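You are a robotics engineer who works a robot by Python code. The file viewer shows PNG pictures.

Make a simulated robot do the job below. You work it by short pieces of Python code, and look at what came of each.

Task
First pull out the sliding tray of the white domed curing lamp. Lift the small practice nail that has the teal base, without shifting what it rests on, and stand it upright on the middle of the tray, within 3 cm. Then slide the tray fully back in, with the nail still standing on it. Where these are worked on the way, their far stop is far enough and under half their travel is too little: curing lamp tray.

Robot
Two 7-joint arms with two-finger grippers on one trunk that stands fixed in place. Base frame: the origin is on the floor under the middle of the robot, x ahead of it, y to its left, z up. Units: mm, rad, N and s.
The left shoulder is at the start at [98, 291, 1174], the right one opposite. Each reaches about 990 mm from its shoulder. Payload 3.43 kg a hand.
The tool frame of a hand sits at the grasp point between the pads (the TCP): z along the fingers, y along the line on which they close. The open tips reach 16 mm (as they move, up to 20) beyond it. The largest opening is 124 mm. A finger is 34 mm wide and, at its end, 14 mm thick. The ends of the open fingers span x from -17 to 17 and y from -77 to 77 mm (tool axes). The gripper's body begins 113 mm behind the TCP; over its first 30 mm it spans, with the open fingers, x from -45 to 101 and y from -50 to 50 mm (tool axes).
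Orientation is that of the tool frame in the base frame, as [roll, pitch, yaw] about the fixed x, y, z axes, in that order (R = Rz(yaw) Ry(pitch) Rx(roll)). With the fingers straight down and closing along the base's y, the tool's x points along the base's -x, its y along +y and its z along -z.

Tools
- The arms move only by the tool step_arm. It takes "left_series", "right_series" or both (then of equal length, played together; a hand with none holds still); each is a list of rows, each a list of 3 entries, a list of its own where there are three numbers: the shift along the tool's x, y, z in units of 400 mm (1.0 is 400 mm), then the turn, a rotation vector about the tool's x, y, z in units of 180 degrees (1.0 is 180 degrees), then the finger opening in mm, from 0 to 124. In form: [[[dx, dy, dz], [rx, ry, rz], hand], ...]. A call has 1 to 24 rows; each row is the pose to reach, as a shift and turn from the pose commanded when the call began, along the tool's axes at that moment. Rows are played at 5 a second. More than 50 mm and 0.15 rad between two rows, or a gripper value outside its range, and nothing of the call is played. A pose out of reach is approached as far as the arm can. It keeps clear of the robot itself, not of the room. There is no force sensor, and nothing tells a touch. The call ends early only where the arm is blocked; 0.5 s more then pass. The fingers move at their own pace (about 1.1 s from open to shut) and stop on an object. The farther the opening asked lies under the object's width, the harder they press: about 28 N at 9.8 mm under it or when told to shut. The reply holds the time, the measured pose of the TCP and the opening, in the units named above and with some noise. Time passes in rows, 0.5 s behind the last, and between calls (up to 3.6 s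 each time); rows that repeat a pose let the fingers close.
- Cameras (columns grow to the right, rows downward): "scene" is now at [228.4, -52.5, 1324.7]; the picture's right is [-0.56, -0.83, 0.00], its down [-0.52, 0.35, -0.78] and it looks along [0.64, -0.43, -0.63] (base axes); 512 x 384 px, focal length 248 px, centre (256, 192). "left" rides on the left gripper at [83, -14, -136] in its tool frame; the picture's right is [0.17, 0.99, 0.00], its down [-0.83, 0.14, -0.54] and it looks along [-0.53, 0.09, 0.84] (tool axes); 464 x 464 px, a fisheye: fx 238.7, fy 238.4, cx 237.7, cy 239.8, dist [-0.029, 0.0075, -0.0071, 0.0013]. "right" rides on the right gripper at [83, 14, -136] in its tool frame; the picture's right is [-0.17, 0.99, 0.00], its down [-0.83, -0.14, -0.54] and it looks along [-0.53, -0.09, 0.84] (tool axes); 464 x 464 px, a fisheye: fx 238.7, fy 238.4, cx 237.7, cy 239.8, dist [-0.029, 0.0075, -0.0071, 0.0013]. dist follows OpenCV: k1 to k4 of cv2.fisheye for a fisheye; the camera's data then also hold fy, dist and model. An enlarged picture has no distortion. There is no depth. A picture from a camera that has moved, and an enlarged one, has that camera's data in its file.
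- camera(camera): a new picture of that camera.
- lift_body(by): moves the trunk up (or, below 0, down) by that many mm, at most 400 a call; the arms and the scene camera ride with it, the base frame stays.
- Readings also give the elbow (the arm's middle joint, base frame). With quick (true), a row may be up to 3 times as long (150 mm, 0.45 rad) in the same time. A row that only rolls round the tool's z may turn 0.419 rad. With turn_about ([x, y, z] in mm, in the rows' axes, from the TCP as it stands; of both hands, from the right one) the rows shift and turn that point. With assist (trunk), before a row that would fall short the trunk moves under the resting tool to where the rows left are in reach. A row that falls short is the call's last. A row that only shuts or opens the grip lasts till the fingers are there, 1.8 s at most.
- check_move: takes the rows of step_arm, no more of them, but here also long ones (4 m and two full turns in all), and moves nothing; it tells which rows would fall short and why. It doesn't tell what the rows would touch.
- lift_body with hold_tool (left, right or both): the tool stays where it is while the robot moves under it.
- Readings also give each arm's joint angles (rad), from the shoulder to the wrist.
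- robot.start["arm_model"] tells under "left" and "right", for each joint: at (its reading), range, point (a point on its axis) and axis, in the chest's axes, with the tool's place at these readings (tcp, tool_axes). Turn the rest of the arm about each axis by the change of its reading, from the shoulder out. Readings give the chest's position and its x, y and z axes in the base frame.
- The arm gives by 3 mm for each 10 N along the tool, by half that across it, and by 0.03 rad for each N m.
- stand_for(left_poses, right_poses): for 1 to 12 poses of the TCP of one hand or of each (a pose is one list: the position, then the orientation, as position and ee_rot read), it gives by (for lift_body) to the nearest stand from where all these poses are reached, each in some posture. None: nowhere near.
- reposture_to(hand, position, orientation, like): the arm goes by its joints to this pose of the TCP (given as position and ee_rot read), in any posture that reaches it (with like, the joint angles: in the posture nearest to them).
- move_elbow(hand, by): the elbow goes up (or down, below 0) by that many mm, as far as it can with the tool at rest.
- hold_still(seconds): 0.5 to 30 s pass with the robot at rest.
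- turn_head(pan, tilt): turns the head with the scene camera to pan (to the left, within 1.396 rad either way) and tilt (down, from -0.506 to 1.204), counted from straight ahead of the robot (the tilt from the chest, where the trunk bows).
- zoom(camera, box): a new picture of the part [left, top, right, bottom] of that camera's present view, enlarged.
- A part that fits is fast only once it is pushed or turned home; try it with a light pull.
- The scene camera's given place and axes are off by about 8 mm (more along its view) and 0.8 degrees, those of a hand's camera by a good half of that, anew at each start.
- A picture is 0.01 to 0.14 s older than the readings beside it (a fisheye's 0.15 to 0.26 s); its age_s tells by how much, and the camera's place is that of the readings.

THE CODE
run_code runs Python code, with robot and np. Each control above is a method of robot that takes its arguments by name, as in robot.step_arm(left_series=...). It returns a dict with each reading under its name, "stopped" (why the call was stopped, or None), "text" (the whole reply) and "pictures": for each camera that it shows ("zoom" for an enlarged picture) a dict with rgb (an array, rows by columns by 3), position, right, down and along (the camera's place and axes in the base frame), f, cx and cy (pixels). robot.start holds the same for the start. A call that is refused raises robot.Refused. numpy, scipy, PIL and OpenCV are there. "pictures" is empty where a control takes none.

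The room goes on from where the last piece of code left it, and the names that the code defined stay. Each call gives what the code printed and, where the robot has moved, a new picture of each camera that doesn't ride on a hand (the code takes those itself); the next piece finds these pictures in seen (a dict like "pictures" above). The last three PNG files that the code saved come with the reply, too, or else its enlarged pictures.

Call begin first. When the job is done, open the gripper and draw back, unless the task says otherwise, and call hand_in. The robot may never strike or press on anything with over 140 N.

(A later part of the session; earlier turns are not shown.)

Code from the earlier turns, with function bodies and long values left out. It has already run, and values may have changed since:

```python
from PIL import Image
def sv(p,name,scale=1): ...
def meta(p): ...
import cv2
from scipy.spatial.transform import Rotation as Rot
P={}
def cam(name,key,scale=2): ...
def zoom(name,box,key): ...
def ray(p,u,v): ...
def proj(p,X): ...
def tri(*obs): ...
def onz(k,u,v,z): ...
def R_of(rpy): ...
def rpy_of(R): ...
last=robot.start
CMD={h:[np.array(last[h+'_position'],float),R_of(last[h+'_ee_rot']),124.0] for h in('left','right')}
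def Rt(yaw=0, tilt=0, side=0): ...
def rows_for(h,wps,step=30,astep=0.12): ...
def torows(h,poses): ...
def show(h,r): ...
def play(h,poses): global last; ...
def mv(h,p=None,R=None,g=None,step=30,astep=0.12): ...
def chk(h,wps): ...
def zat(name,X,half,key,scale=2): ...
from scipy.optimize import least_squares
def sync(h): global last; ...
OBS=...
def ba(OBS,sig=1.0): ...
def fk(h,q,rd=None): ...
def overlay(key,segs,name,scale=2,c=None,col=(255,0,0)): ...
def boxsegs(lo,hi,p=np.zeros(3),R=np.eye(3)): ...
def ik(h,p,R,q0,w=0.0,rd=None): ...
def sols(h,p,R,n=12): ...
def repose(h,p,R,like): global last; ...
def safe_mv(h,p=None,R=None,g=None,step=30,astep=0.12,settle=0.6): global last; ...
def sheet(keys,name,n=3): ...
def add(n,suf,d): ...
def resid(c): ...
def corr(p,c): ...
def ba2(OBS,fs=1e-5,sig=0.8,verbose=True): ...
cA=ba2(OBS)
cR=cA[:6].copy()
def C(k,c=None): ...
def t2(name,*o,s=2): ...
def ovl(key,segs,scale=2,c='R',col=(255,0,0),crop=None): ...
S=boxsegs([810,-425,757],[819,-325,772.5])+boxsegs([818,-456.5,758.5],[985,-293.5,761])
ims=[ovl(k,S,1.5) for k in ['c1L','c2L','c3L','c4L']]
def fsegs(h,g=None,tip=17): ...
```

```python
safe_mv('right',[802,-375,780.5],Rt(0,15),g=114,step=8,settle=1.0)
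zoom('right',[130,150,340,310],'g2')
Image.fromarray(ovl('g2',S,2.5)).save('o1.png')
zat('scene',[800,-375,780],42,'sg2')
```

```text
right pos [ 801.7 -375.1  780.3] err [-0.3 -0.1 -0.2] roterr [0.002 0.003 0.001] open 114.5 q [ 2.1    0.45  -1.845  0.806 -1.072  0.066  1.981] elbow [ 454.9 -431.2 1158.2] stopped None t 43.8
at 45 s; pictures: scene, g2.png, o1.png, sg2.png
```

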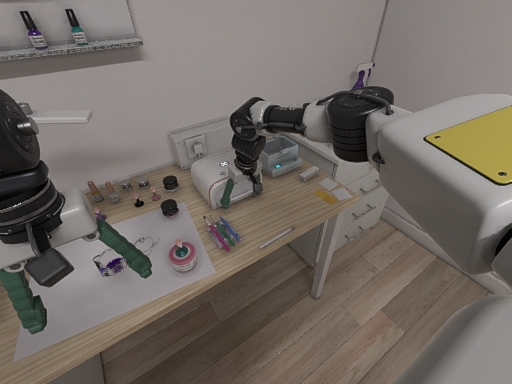

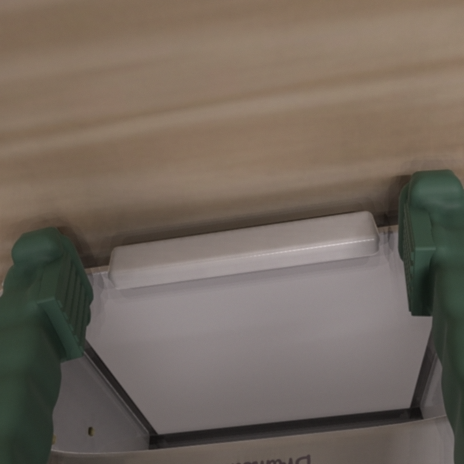

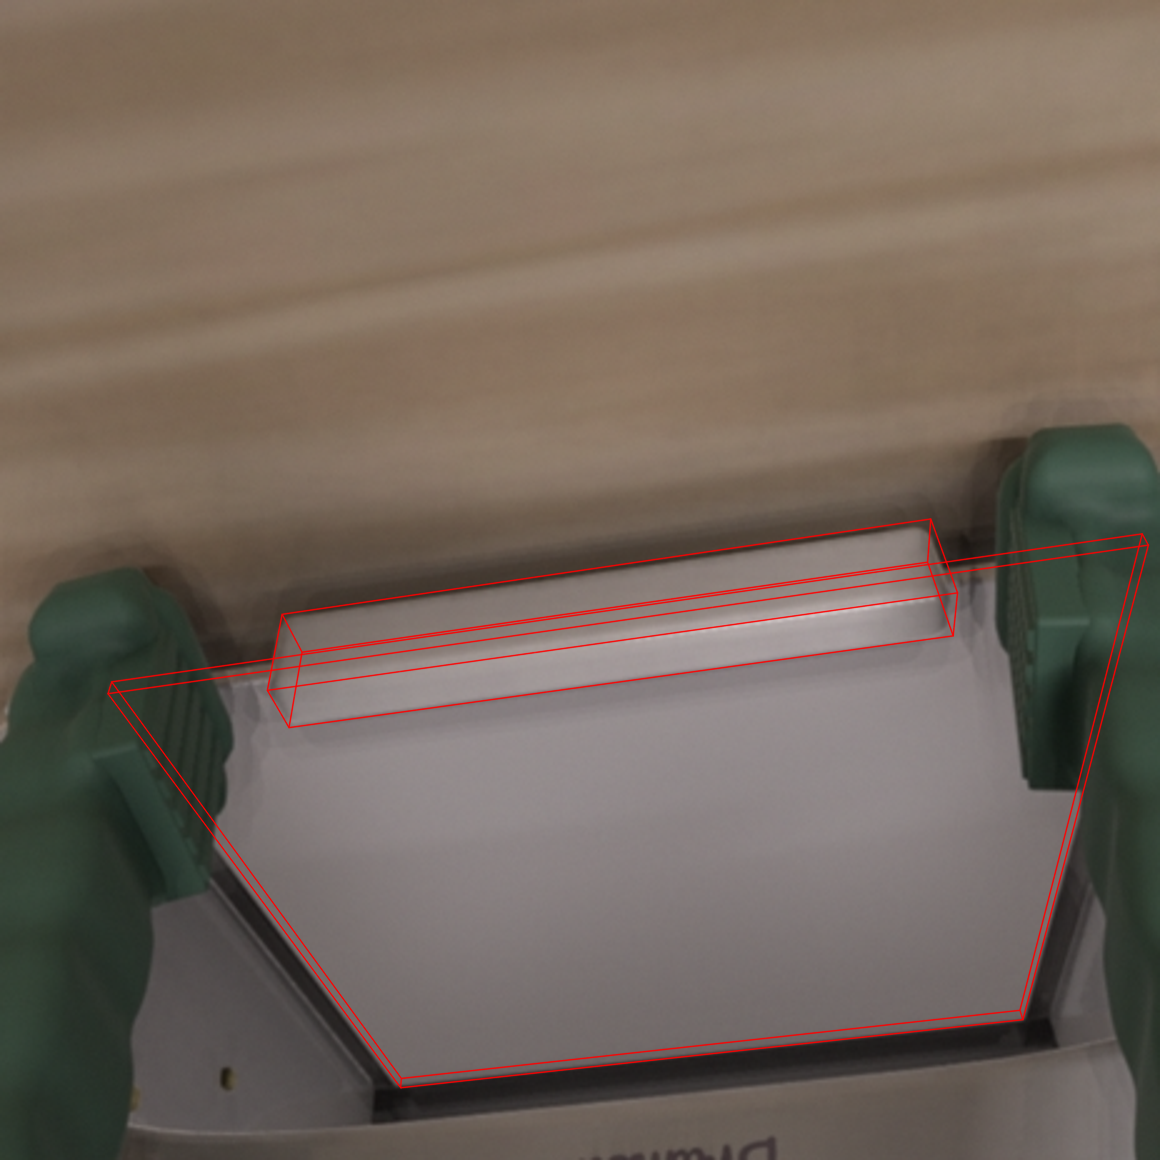

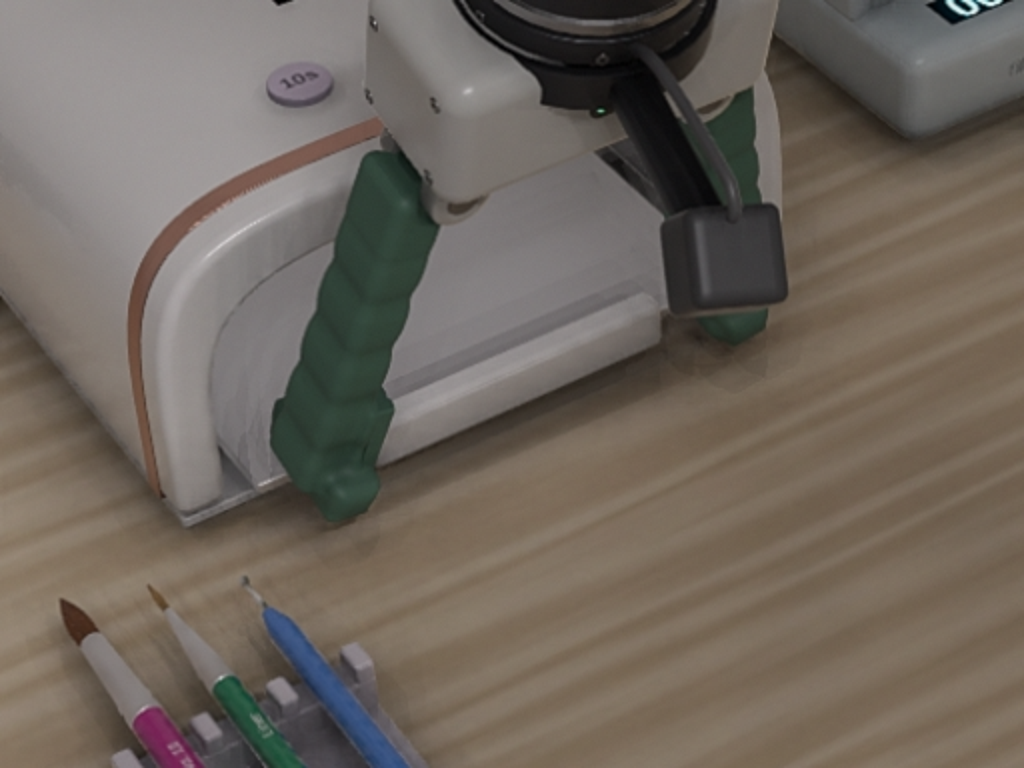

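```python
def grip(h,g,n=3):
    p,R,_=CMD[h]; return play(h,[(p,R,g)]*n)
mv('right',[805,-375,780],step=8)
grip('right',104);grip('right',94)
last=robot.hold_still(seconds=0.5); show('right',last)
zoom('right',[130,150,340,310],'g3')
Image.fromarray(ovl('g3',S,2.5)).save('o1.png')
```

```text
right pos [ 804.1 -376.9  780.8] err [-0.9 -1.9  0.8] roterr [0.002 0.001 0.001] open 114.5 q [ 2.098  0.44  -1.848  0.782 -1.068  0.075  1.972] elbow [ 454.9 -427.4 1157. ] stopped None t 45.4
right pos [ 804.  -376.9  780.9] err [-1.  -1.9  0.9] roterr [0.002 0.001 0.001] open 104.4 q [ 2.098  0.44  -1.848  0.782 -1.068  0.075  1.972] elbow [ 454.9 -427.4 1157. ] stopped None t 46.4
right pos [ 804.4 -375.   781. ] err [-0.6  0.   1. ] roterr [0.002 0.001 0.001] open 100.2 q [ 2.098  0.44  -1.848  0.782 -1.068  0.077  1.972] elbow [ 454.9 -427.4 1157. ] stopped None t 47.4
right pos [ 804.4 -375.   781. ] err [-0.6  0.   1. ] roterr [0.002 0.001 0.001] open 100.2 q [ 2.098  0.44  -1.848  0.782 -1.068  0.077  1.972] elbow [ 454.9 -427.4 1157. ] stopped None t 47.9
at 48 s; pictures: scene, g3.png, o1.png
```

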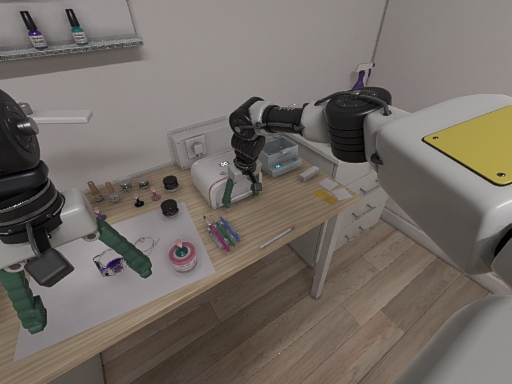

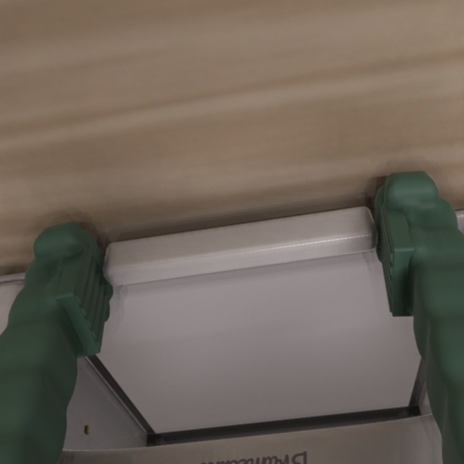

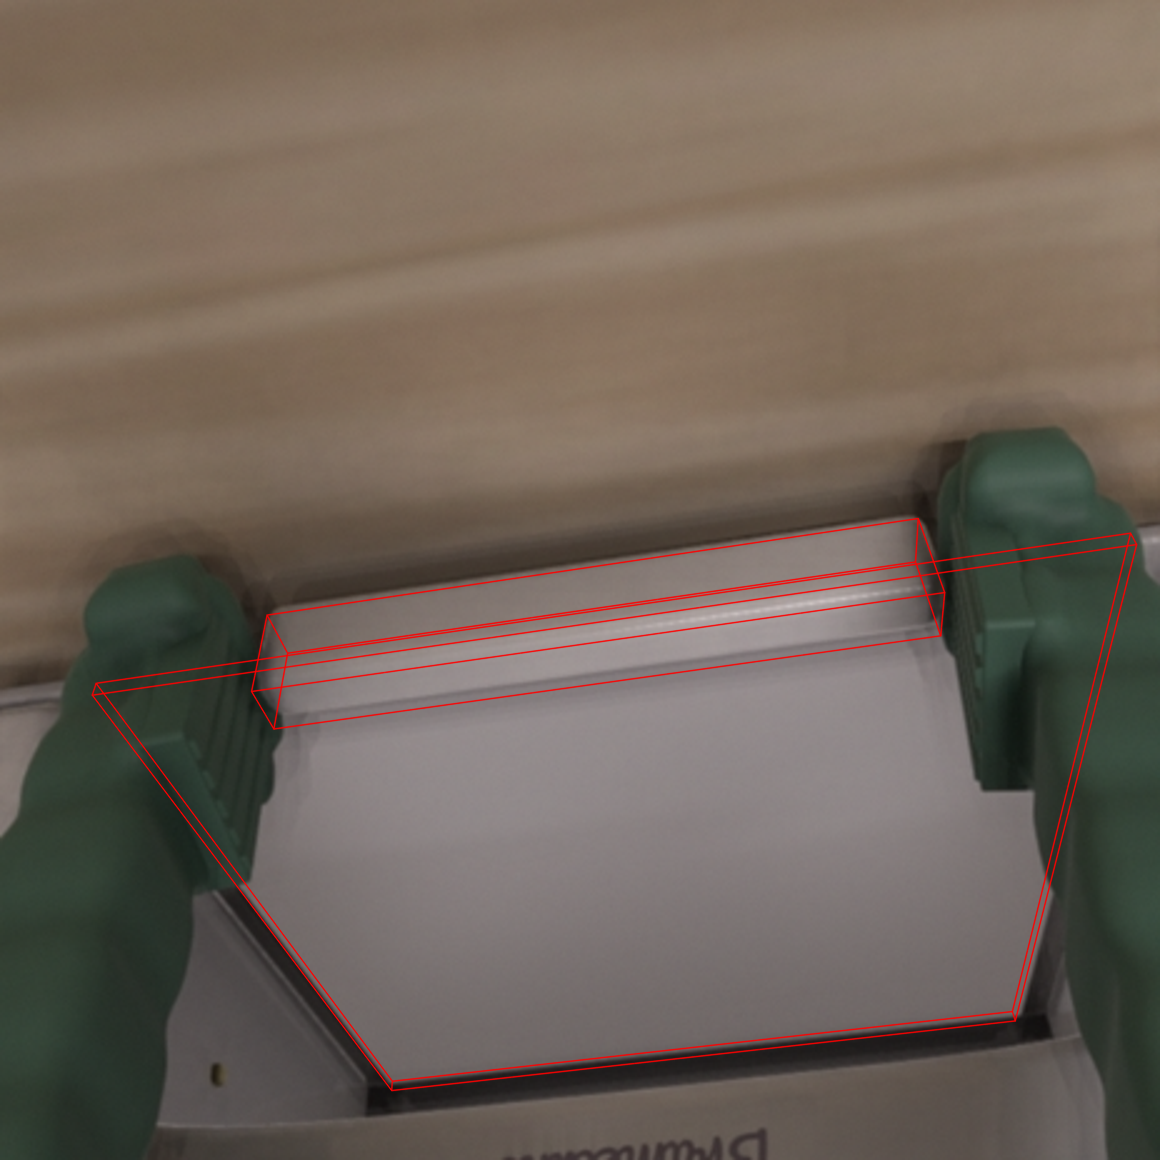

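```python
def sz(key,box=[180,140,280,215]): 
    z=zoom('scene',box,key); sv(z,key+'.png',2); return z
sz('sp0')
mv('right',[765,-375,780],step=5)
last=robot.hold_still(seconds=0.5); show('right',last)
zoom('right',[130,150,340,360],'g4')
LP={'30':[866.2,-375.4,854.4],'60':[866.1,-407.4,854.4],'10':[865.9,-343.8,854.5],'bR':[822.3,-478.9,754],'bL':[822.8,-271,754.4],'e':[820.5,-389.8,840.5]}
def cross(X,r=2): X=np.array(X,float); return [(X-r*e,X+r*e) for e in np.eye(3)]
LS=sum([cross(v) for v in LP.values()],[])
def tray(d): return boxsegs([810-d,-425,757],[819-d,-325,772.5])+boxsegs([818-d,-456.5,758.5],[985-d,-293.5,761])
Image.fromarray(ovl('g4',tray(40)+LS,2.5)).save('o1.png')
sz('sp1')
```

```text
right pos [ 765.4 -375.   780.4] err [0.4 0.  0.4] roterr [ 0.001 -0.004  0.002] open 100.2 q [ 2.124  0.583 -1.836  1.094 -1.073 -0.035  2.108] elbow [ 432.9 -475.5 1162.9] stopped None t 49.9
right pos [ 765.4 -375.   780.4] err [0.4 0.  0.4] roterr [ 0.001 -0.004  0.002] open 100.2 q [ 2.124  0.585 -1.836  1.094 -1.073 -0.035  2.108] elbow [ 432.9 -475.5 1162.9] stopped None t 50.4
at 50 s; pictures: scene, g4.png, o1.png, sp1.png
```

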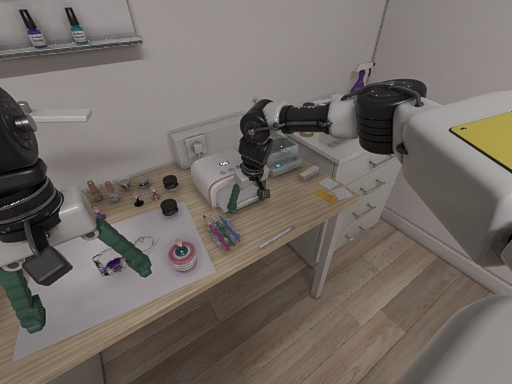

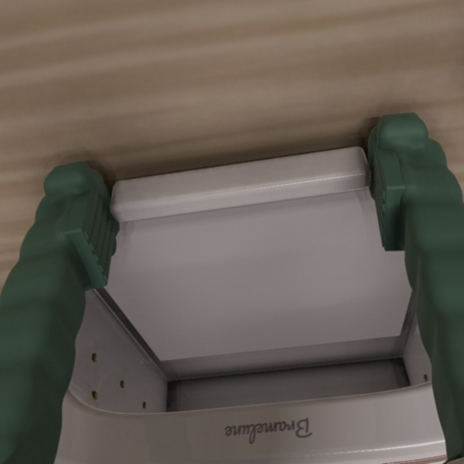

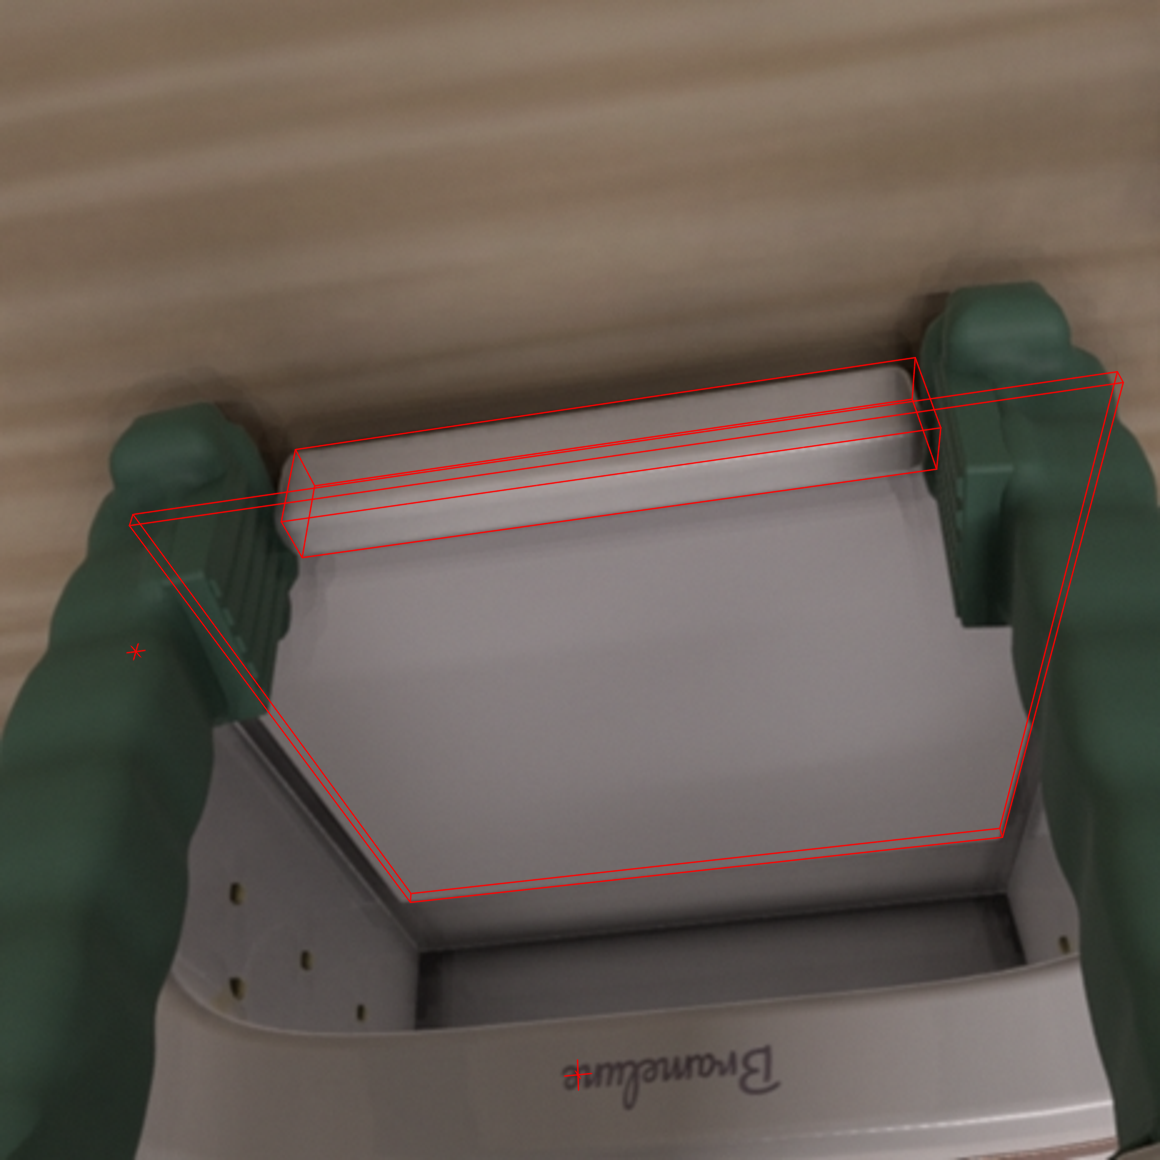

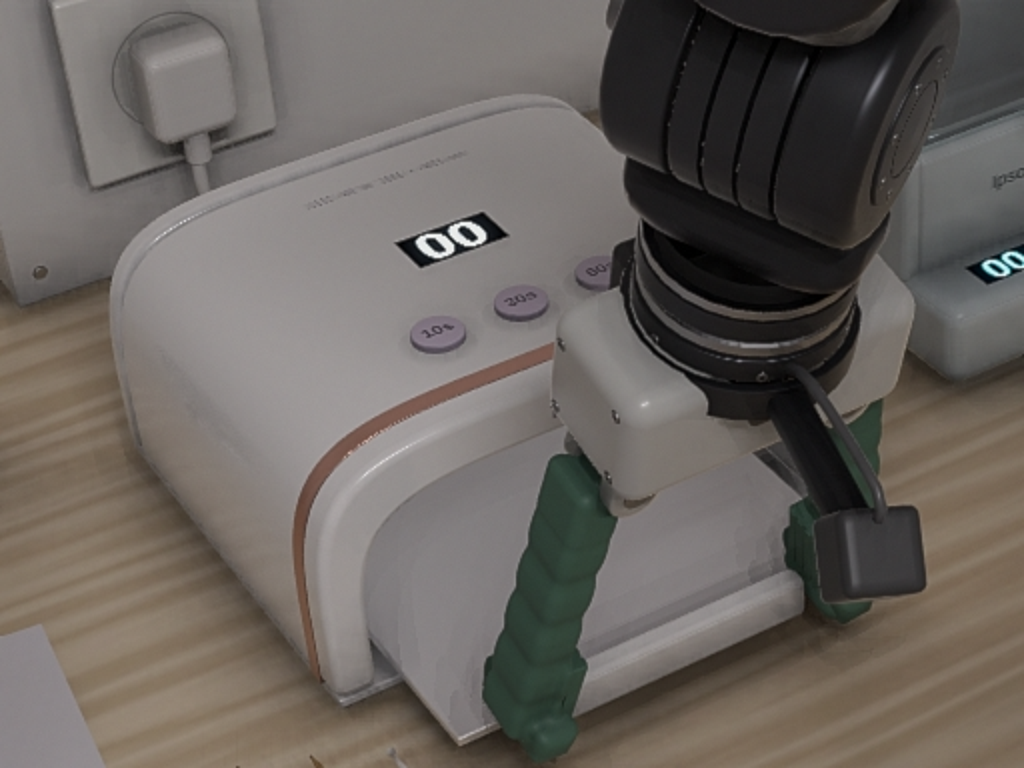

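```python
def gray(p): return cv2.cvtColor(p['rgb'].astype(np.uint8),cv2.COLOR_RGB2GRAY).astype(np.float32)
def match(ref,box,cur,r=25):
    l,t,rr,b=box; T=gray(ref)[t:b,l:rr]; G=gray(cur)
    l0,t0=max(0,l-r),max(0,t-r); M=cv2.matchTemplate(G[t0:b+r,l0:rr+r],T,cv2.TM_CCOEFF_NORMED)
    _,s,_,(x,y)=cv2.minMaxLoc(M); d=np.array([x,y],float)
    if 0<x<M.shape[1]-1: d[0]+=(M[y,x-1]-M[y,x+1])/(2*(M[y,x-1]-2*M[y,x]+M[y,x+1]))
    if 0<y<M.shape[0]-1: d[1]+=(M[y-1,x]-M[y+1,x])/(2*(M[y-1,x]-2*M[y,x]+M[y+1,x]))
    return d+np.array([l0-l,t0-t]),s
def lampshift():
    z=robot.zoom(camera='scene',box=[180,140,280,215])['pictures']['zoom']
    a,sa=match(P['sp1'],(190,100,260,140),z); b,sb=match(P['sp1'],(45,5,135,95),z)
    return (a-b)*0.72,min(sa,sb)
def slip():
    z=robot.zoom(camera='right',box=[130,150,340,360])['pictures']['zoom']
    a,sa=match(P['g4'],(125,150,355,230),z,12); return a*0.45,sa
print(lampshift(),slip())
d=40
for d in [60,75,85,95,103,111,119,127,135]:
    mv('right',[805-d,-375,780],step=4); last=robot.hold_still(seconds=0.5)
    e=np.array(last['right_position'])-CMD['right'][0]; ls=lampshift(); sl=slip()
    print('  d',d,'err',e,'lamp',ls,'slip',sl)
    if np.linalg.norm(ls[0])>1.0 or abs(sl[0][1])>1.2 or e[0]>2.2: break
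zoom('right',[130,150,340,360],'g5')
Image.fromarray(ovl('g5',tray(d)+LS,2.5)).save('o1.png')
sz('sp2',[180,140,300,250])
```

```text
(array([-0.001,  0.003]), 0.9986671209335327) (array([0.003, 0.001]), 0.9994180798530579)
right pos [ 745.4 -375.1  780.3] err [ 0.4 -0.1  0.3] roterr [ 0.001 -0.002  0.002] open 100.2 q [ 2.124  0.637 -1.819  1.206 -1.086 -0.08   2.152] elbow [ 422.8 -493.6 1166.8] stopped None t 51.9
  d 60 err [ 0.4 -0.1  0.3] lamp (array([0.074, 0.051]), 0.9932300448417664) slip (array([0.133, 0.032]), 0.9973134398460388)
right pos [ 731.1 -375.5  780.3] err [ 1.1 -0.5  0.3] roterr [ 0.001 -0.002 -0.   ] open 100.2 q [ 2.121  0.679 -1.805  1.292 -1.096 -0.115  2.185] elbow [ 412.4 -513.4 1161.2] stopped None t 53.5
  d 75 err [ 1.  -0.5  0.3] lamp (array([0.056, 0.052]), 0.9940449595451355) slip (array([0.132, 0.028]), 0.9967138767242432)
right pos [ 719.5 -374.6  780. ] err [-0.5  0.4  0. ] roterr [ 0.001 -0.002 -0.   ] open 100.2 q [ 2.129  0.7   -1.826  1.342 -1.086 -0.122  2.213] elbow [ 410.6 -515.6 1168.1] stopped None t 54.9
  d 85 err [-0.6  0.4  0. ] lamp (array([-0.099,  0.081]), 0.9706870317459106) slip (array([0.167, 0.042]), 0.9963915944099426)
right pos [ 709.5 -374.9  780.8] err [-0.5  0.1  0.8] roterr [ 0.001 -0.002 -0.   ] open 100.2 q [ 2.128  0.724 -1.819  1.393 -1.093 -0.141  2.234] elbow [ 405.2 -521.7 1169.4] stopped None t 56.4
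  d 95 err [-0.5  0.1  0.8] lamp (array([-0.162,  0.148]), 0.9537767767906189) slip (array([0.158, 0.043]), 0.9965440034866333)
right pos [ 702.  -374.1  779.6] err [ 0.   0.9 -0.4] roterr [ 0.001 -0.002 -0.   ] open 100.2 q [ 2.128  0.74  -1.815  1.426 -1.098 -0.155  2.248] elbow [ 401.4 -527.9 1168.3] stopped None t 57.7
  d 103 err [-0.1  0.9 -0.4] lamp (array([-0.108,  0.108]), 0.9646260142326355) slip (array([0.143, 0.036]), 0.9965220093727112)
right pos [ 696.2 -374.6  780.7] err [2.2 0.4 0.7] roterr [ 0.001 -0.002 -0.   ] open 100.2 q [ 2.126  0.757 -1.812  1.461 -1.101 -0.168  2.262] elbow [ 398.1 -534.6 1168.5] stopped None t 58.8
  d 111 err [2.1 0.4 0.7] lamp (array([-0.145,  0.135]), 0.9563151001930237) slip (array([0.185, 0.056]), 0.9944988489151001)
right pos [ 688.4 -374.8  781.2] err [2.4 0.2 1.2] roterr [ 0.001 -0.004 -0.   ] open 100.2 q [ 2.124  0.773 -1.806  1.494 -1.107 -0.183  2.278] elbow [ 390.4 -538.6 1167.4] stopped None t 60.0
  d 119 err [1.9 0.2 1.2] lamp (array([0.657, 0.925]), 0.9761484861373901) slip (array([0.233, 0.006]), 0.995090901851654)
at 61 s; pictures: scene, g5.png, o1.png, sp2.png
```

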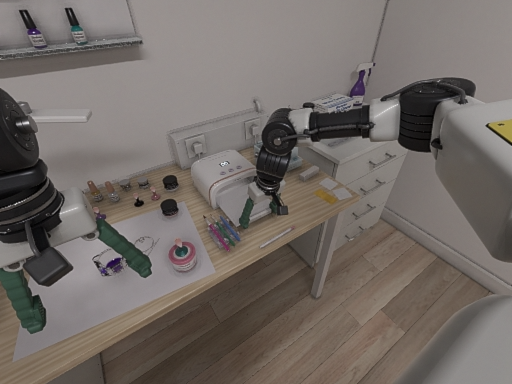

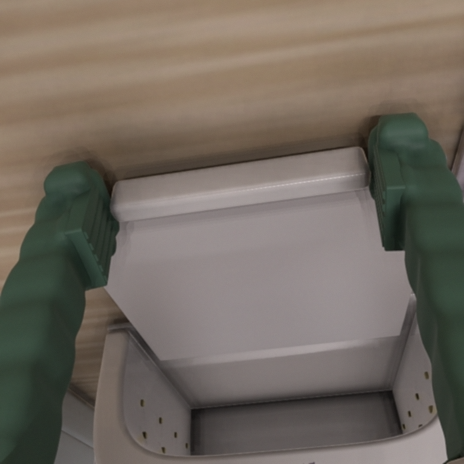

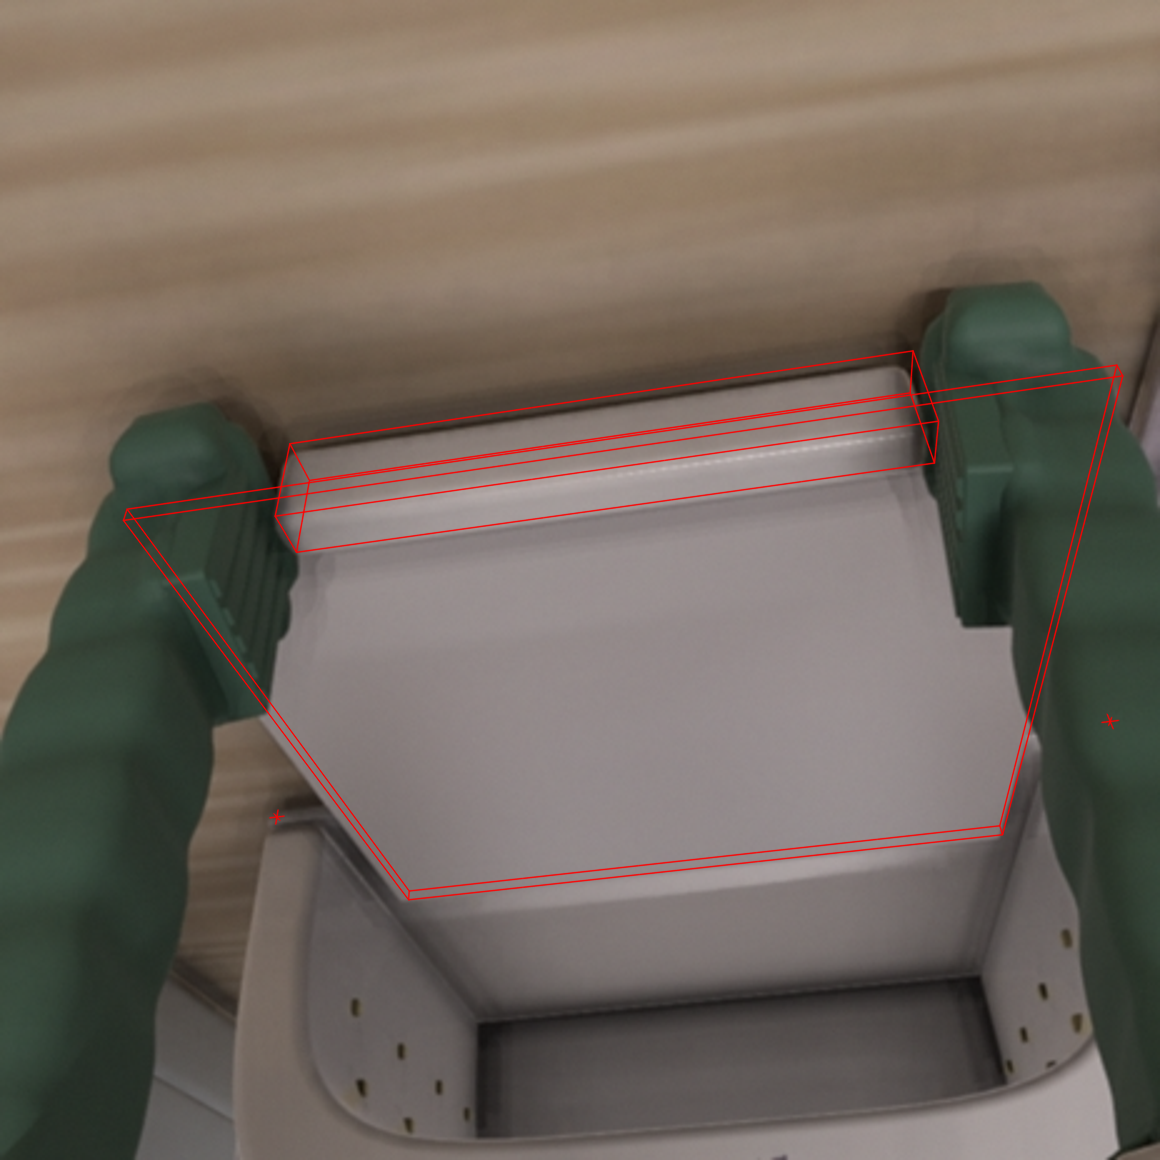

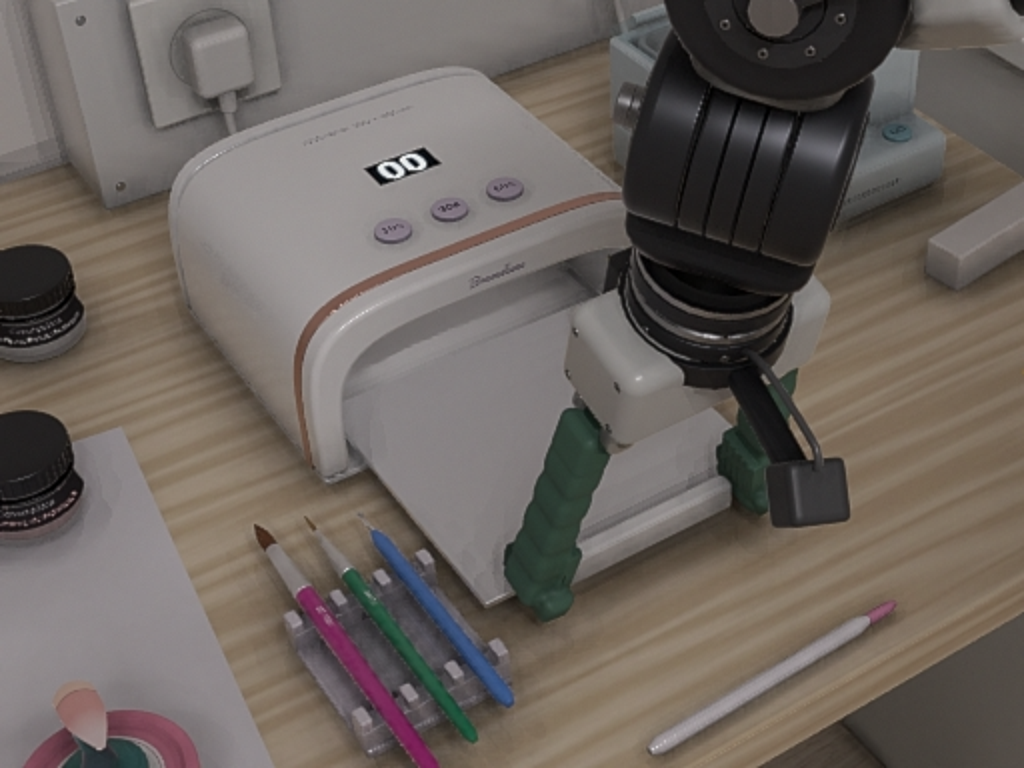

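```python
mv('right',[688,-375,780.3],step=4)
grip('right',113,4)
mv('right',[685,-375,810],step=10)
safe_mv('right',[670,-375,900],Rt(0,15),g=124,settle=1.0)
zat('right',[790,-375,780],95,'t1')
Image.fromarray(ovl('t1',tray(117)+LS,2.5)).save('o1.png')
print(lampshift())
```

```text
right pos [ 687.9 -374.8  781.2] err [-0.1  0.2  0.9] roterr [ 0.001 -0.002 -0.   ] open 100.2 q [ 2.122  0.771 -1.806  1.491 -1.107 -0.182  2.274] elbow [ 394.3 -537.2 1167.5] stopped None t 61.0
right pos [ 687.9 -374.7  781.2] err [-0.1  0.3  0.9] roterr [ 0.001 -0.002 -0.   ] open 113.5 q [ 2.122  0.771 -1.805  1.491 -1.107 -0.182  2.276] elbow [ 394.3 -537.2 1167.5] stopped None t 62.1
right pos [ 683.7 -374.5  812.2] err [-1.3  0.5  2.2] roterr [ 0.001 -0.004 -0.   ] open 113.5 q [ 2.178  0.789 -1.805  1.536 -1.155 -0.161  2.307] elbow [ 387.9 -542.5 1186.1] stopped None t 63.1
right pos [ 668.4 -374.5  898.7] err [-1.6  0.5 -1.3] roterr [-0.002  0.003  0.   ] open 124.0 q [ 2.389  0.822 -1.826  1.653 -1.293 -0.047  2.4  ] elbow [ 375.4 -550.9 1241. ] stopped None t 65.0
(array([0.559, 0.653]), 0.933703601360321)
at 66 s; pictures: scene, t1.png, o1.png
```

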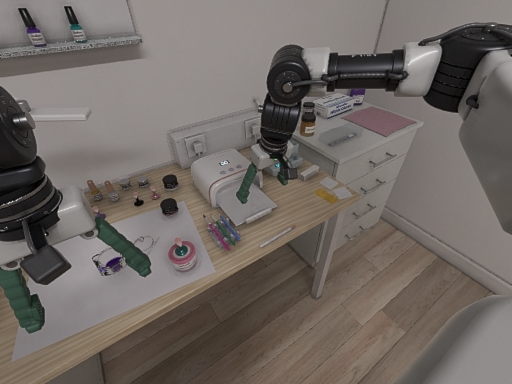

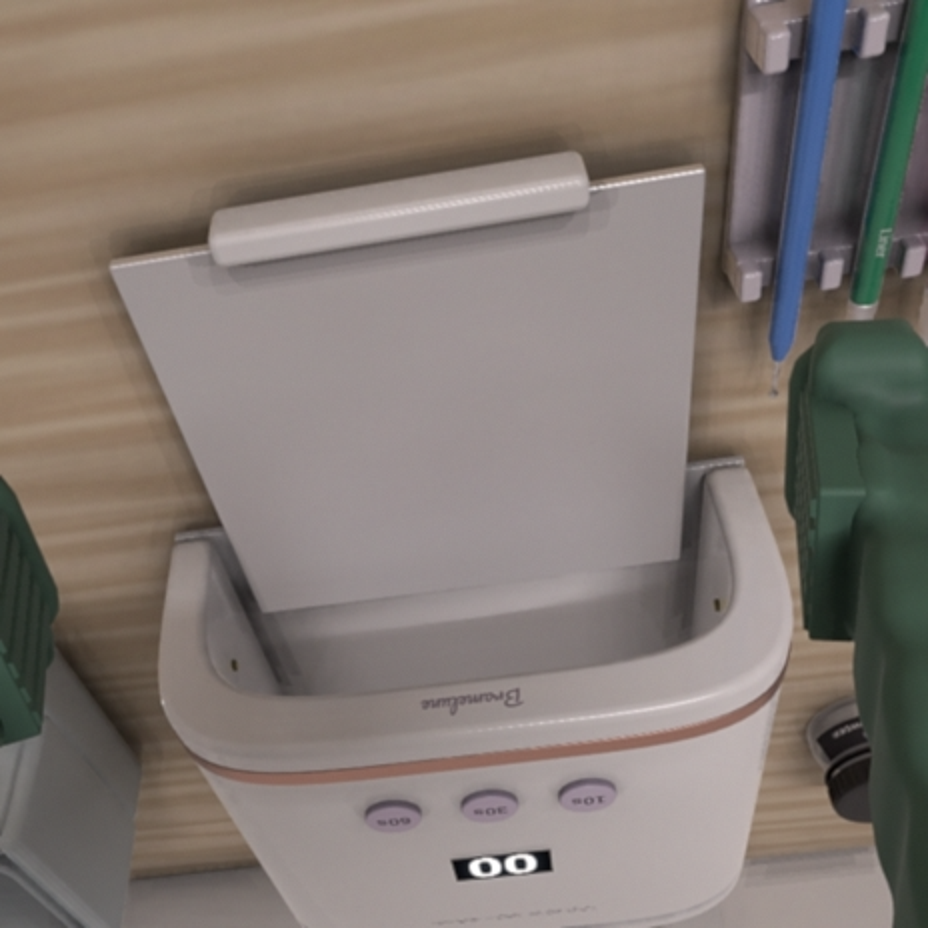

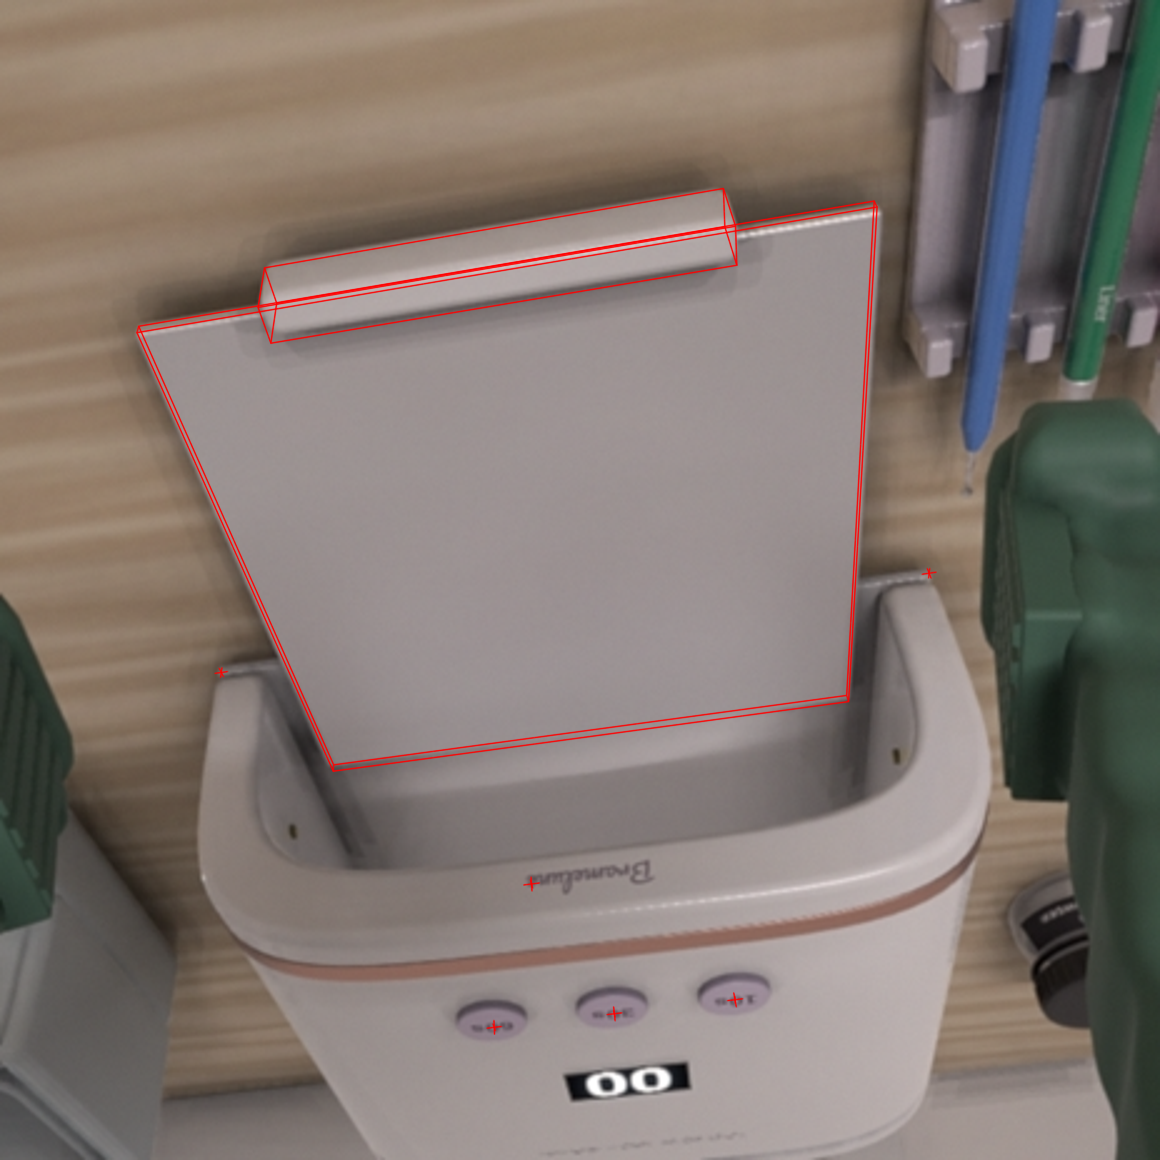

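```python
CMD['left']=[np.array(last['left_position'],float),R_of(last['left_ee_rot']),124.]
safe_mv('left',[460,260,1000],Rt(0,5),settle=0)
safe_mv('right',[640,-200,930],Rt(45,20),settle=1.0)
zat('right',[668,-117,825],45,'n1')
safe_mv('right',[640,-150,890],Rt(35,30),settle=1.0)
zat('right',[668,-117,825],55,'n2')
cam('right','n2full')
```

```text
NOT MOVED: left hand would fall short: row 1 (row 1: joint 1, 7 at its end (1 is at the shoulder); short by 87.0 mm and 0.035 rad; the last pose is in reach with the trunk moved by 150.0 mm; with assist the robot looks for a place from which the rows are in reach)
right pos [ 639.7 -200.5  929.7] err [-0.3 -0.5 -0.3] roterr [ 0.002 -0.001 -0.006] open 124.0 q [ 2.405  0.681 -1.768  1.819 -1.152  0.045  1.951] elbow [ 405.3 -507.9 1252.5] stopped None t 68.5
right pos [ 639.3 -149.5  889.1] err [-0.7  0.5 -0.9] roterr [ 0.     0.005 -0.   ] open 124.0 q [ 2.253  0.66  -1.747  1.941 -1.012 -0.288  2.182] elbow [ 416.6 -500.2 1212.5] stopped None t 70.6
at 72 s; pictures: scene, n1.png, n2.png, n2full.png
```

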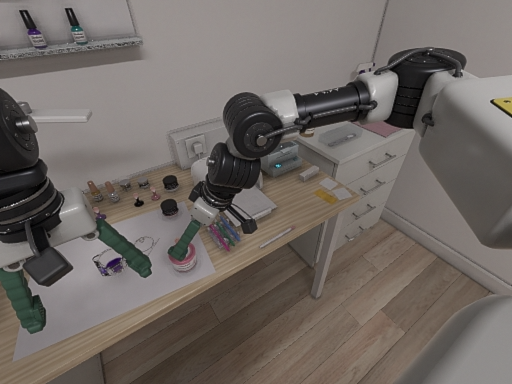

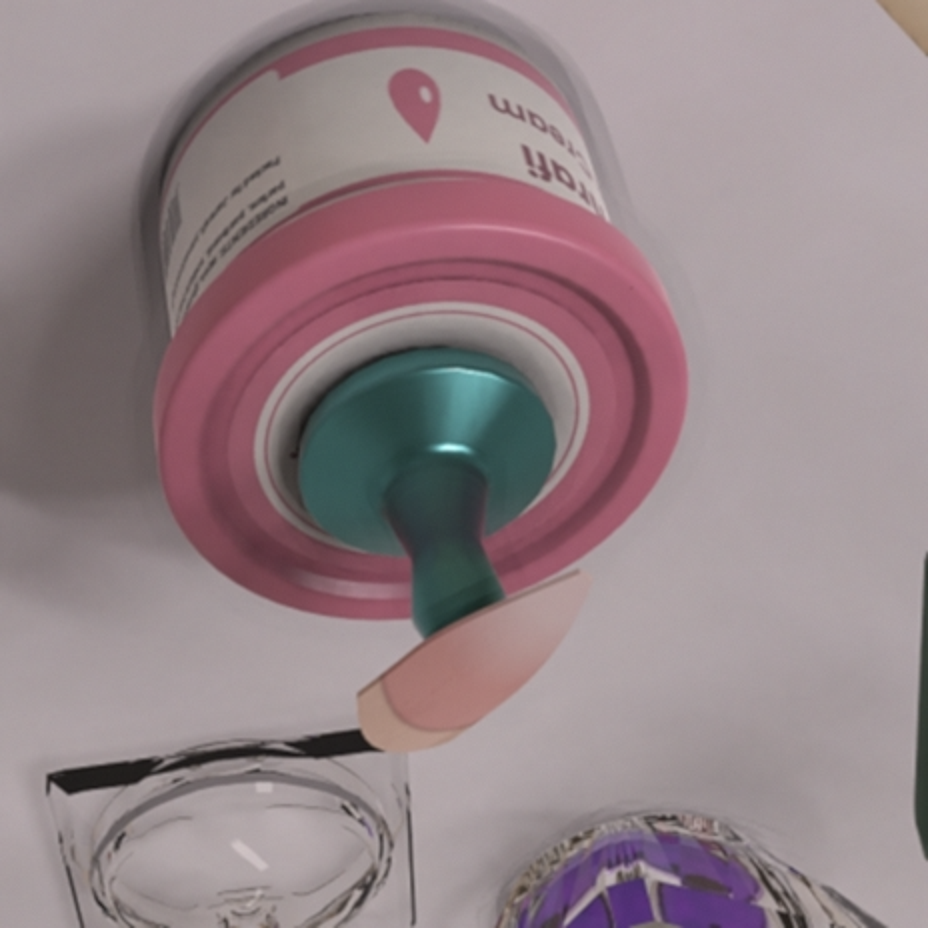

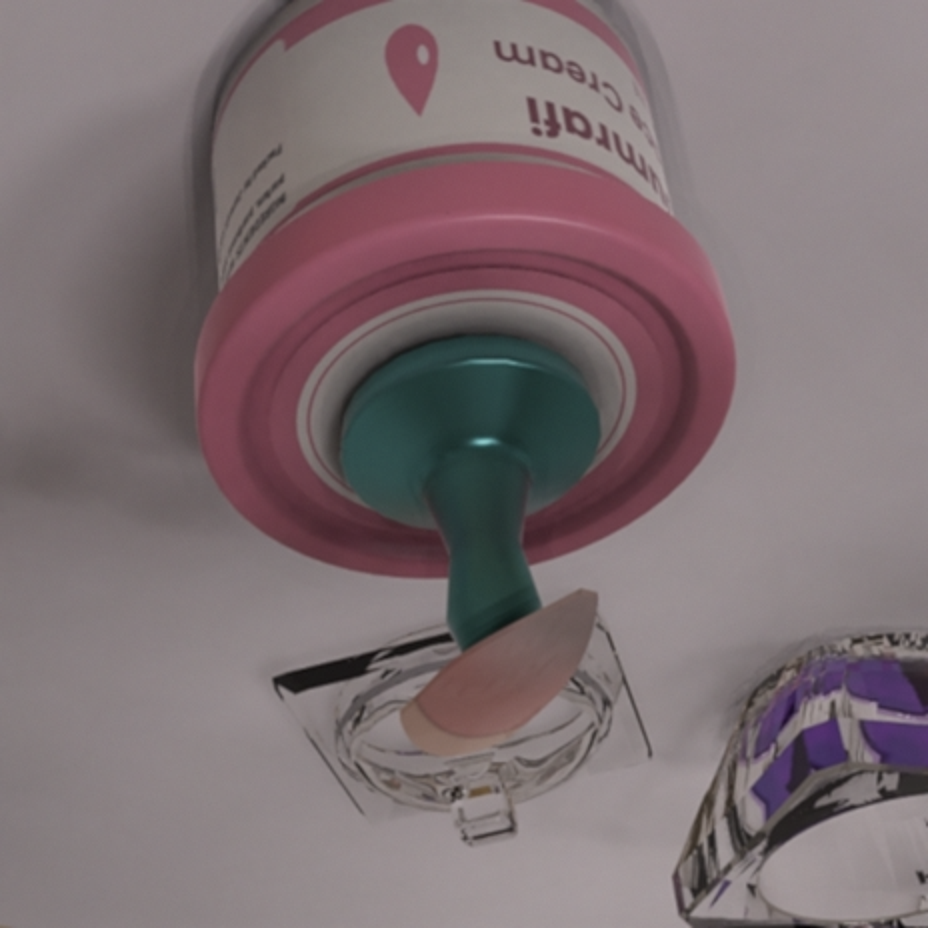

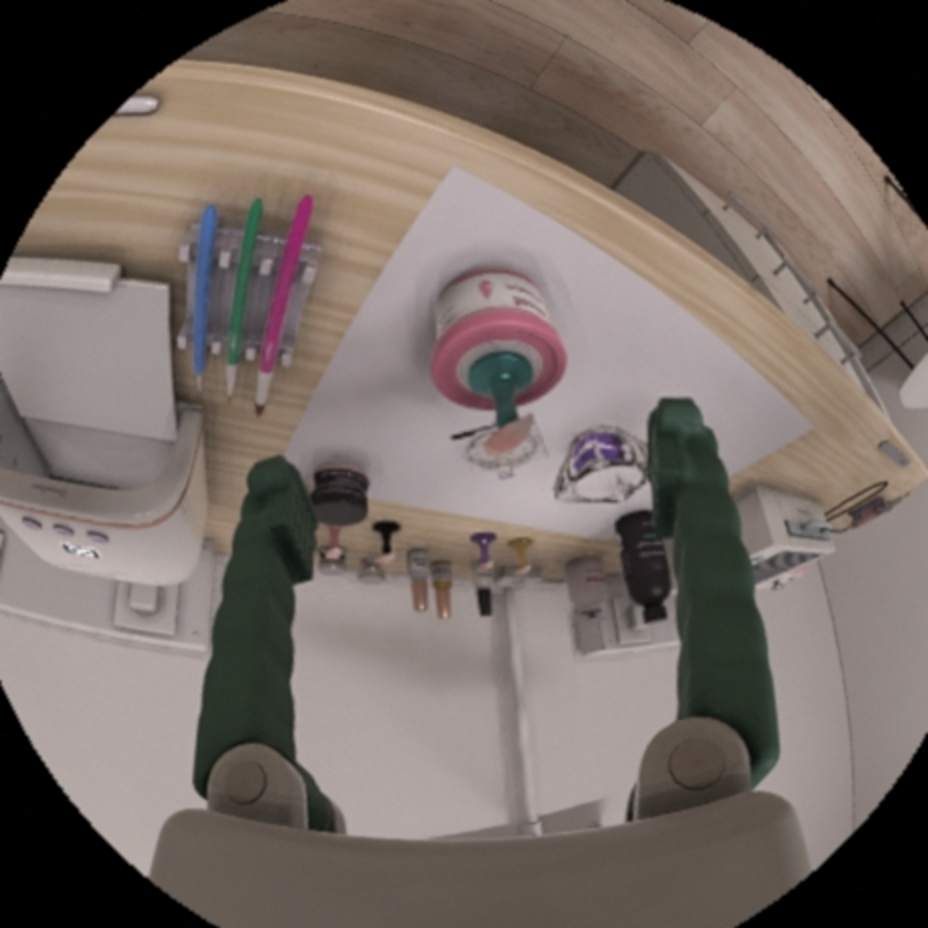

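```python
safe_mv('right',[660,-170,905],Rt(85,35),settle=1.0)
zat('right',[668,-117,825],50,'n3')
safe_mv('right',[630,-150,905],Rt(35,35),settle=0)
safe_mv('right',[625,-135,880],Rt(15,45),settle=1.0)
zat('right',[668,-117,825],60,'n4')
```

```text
right pos [ 659.5 -169.1  906. ] err [-0.5  0.9  1. ] roterr [ 0.003 -0.003 -0.   ] open 124.0 q [ 2.29   0.702 -1.82   1.553 -0.867  0.435  1.079] elbow [ 409.  -515.7 1218.9] stopped None t 73.6
right pos [ 631.3 -148.7  904.6] err [ 1.3  1.3 -0.4] roterr [ 0.003 -0.002 -0.004] open 124.0 q [ 2.257  0.724 -1.745  2.042 -0.949 -0.368  2.187] elbow [ 403.5 -524.5 1212.3] stopped None t 76.6
right pos [ 624.7 -134.1  880.1] err [-0.3  0.9  0.1] roterr [ 0.006 -0.001 -0.002] open 124.0 q [ 2.206  0.567 -1.813  2.15  -1.086 -0.841  2.747] elbow [ 433.4 -471.6 1190. ] stopped None t 77.9
at 79 s; pictures: scene, n3.png, n4.png
```

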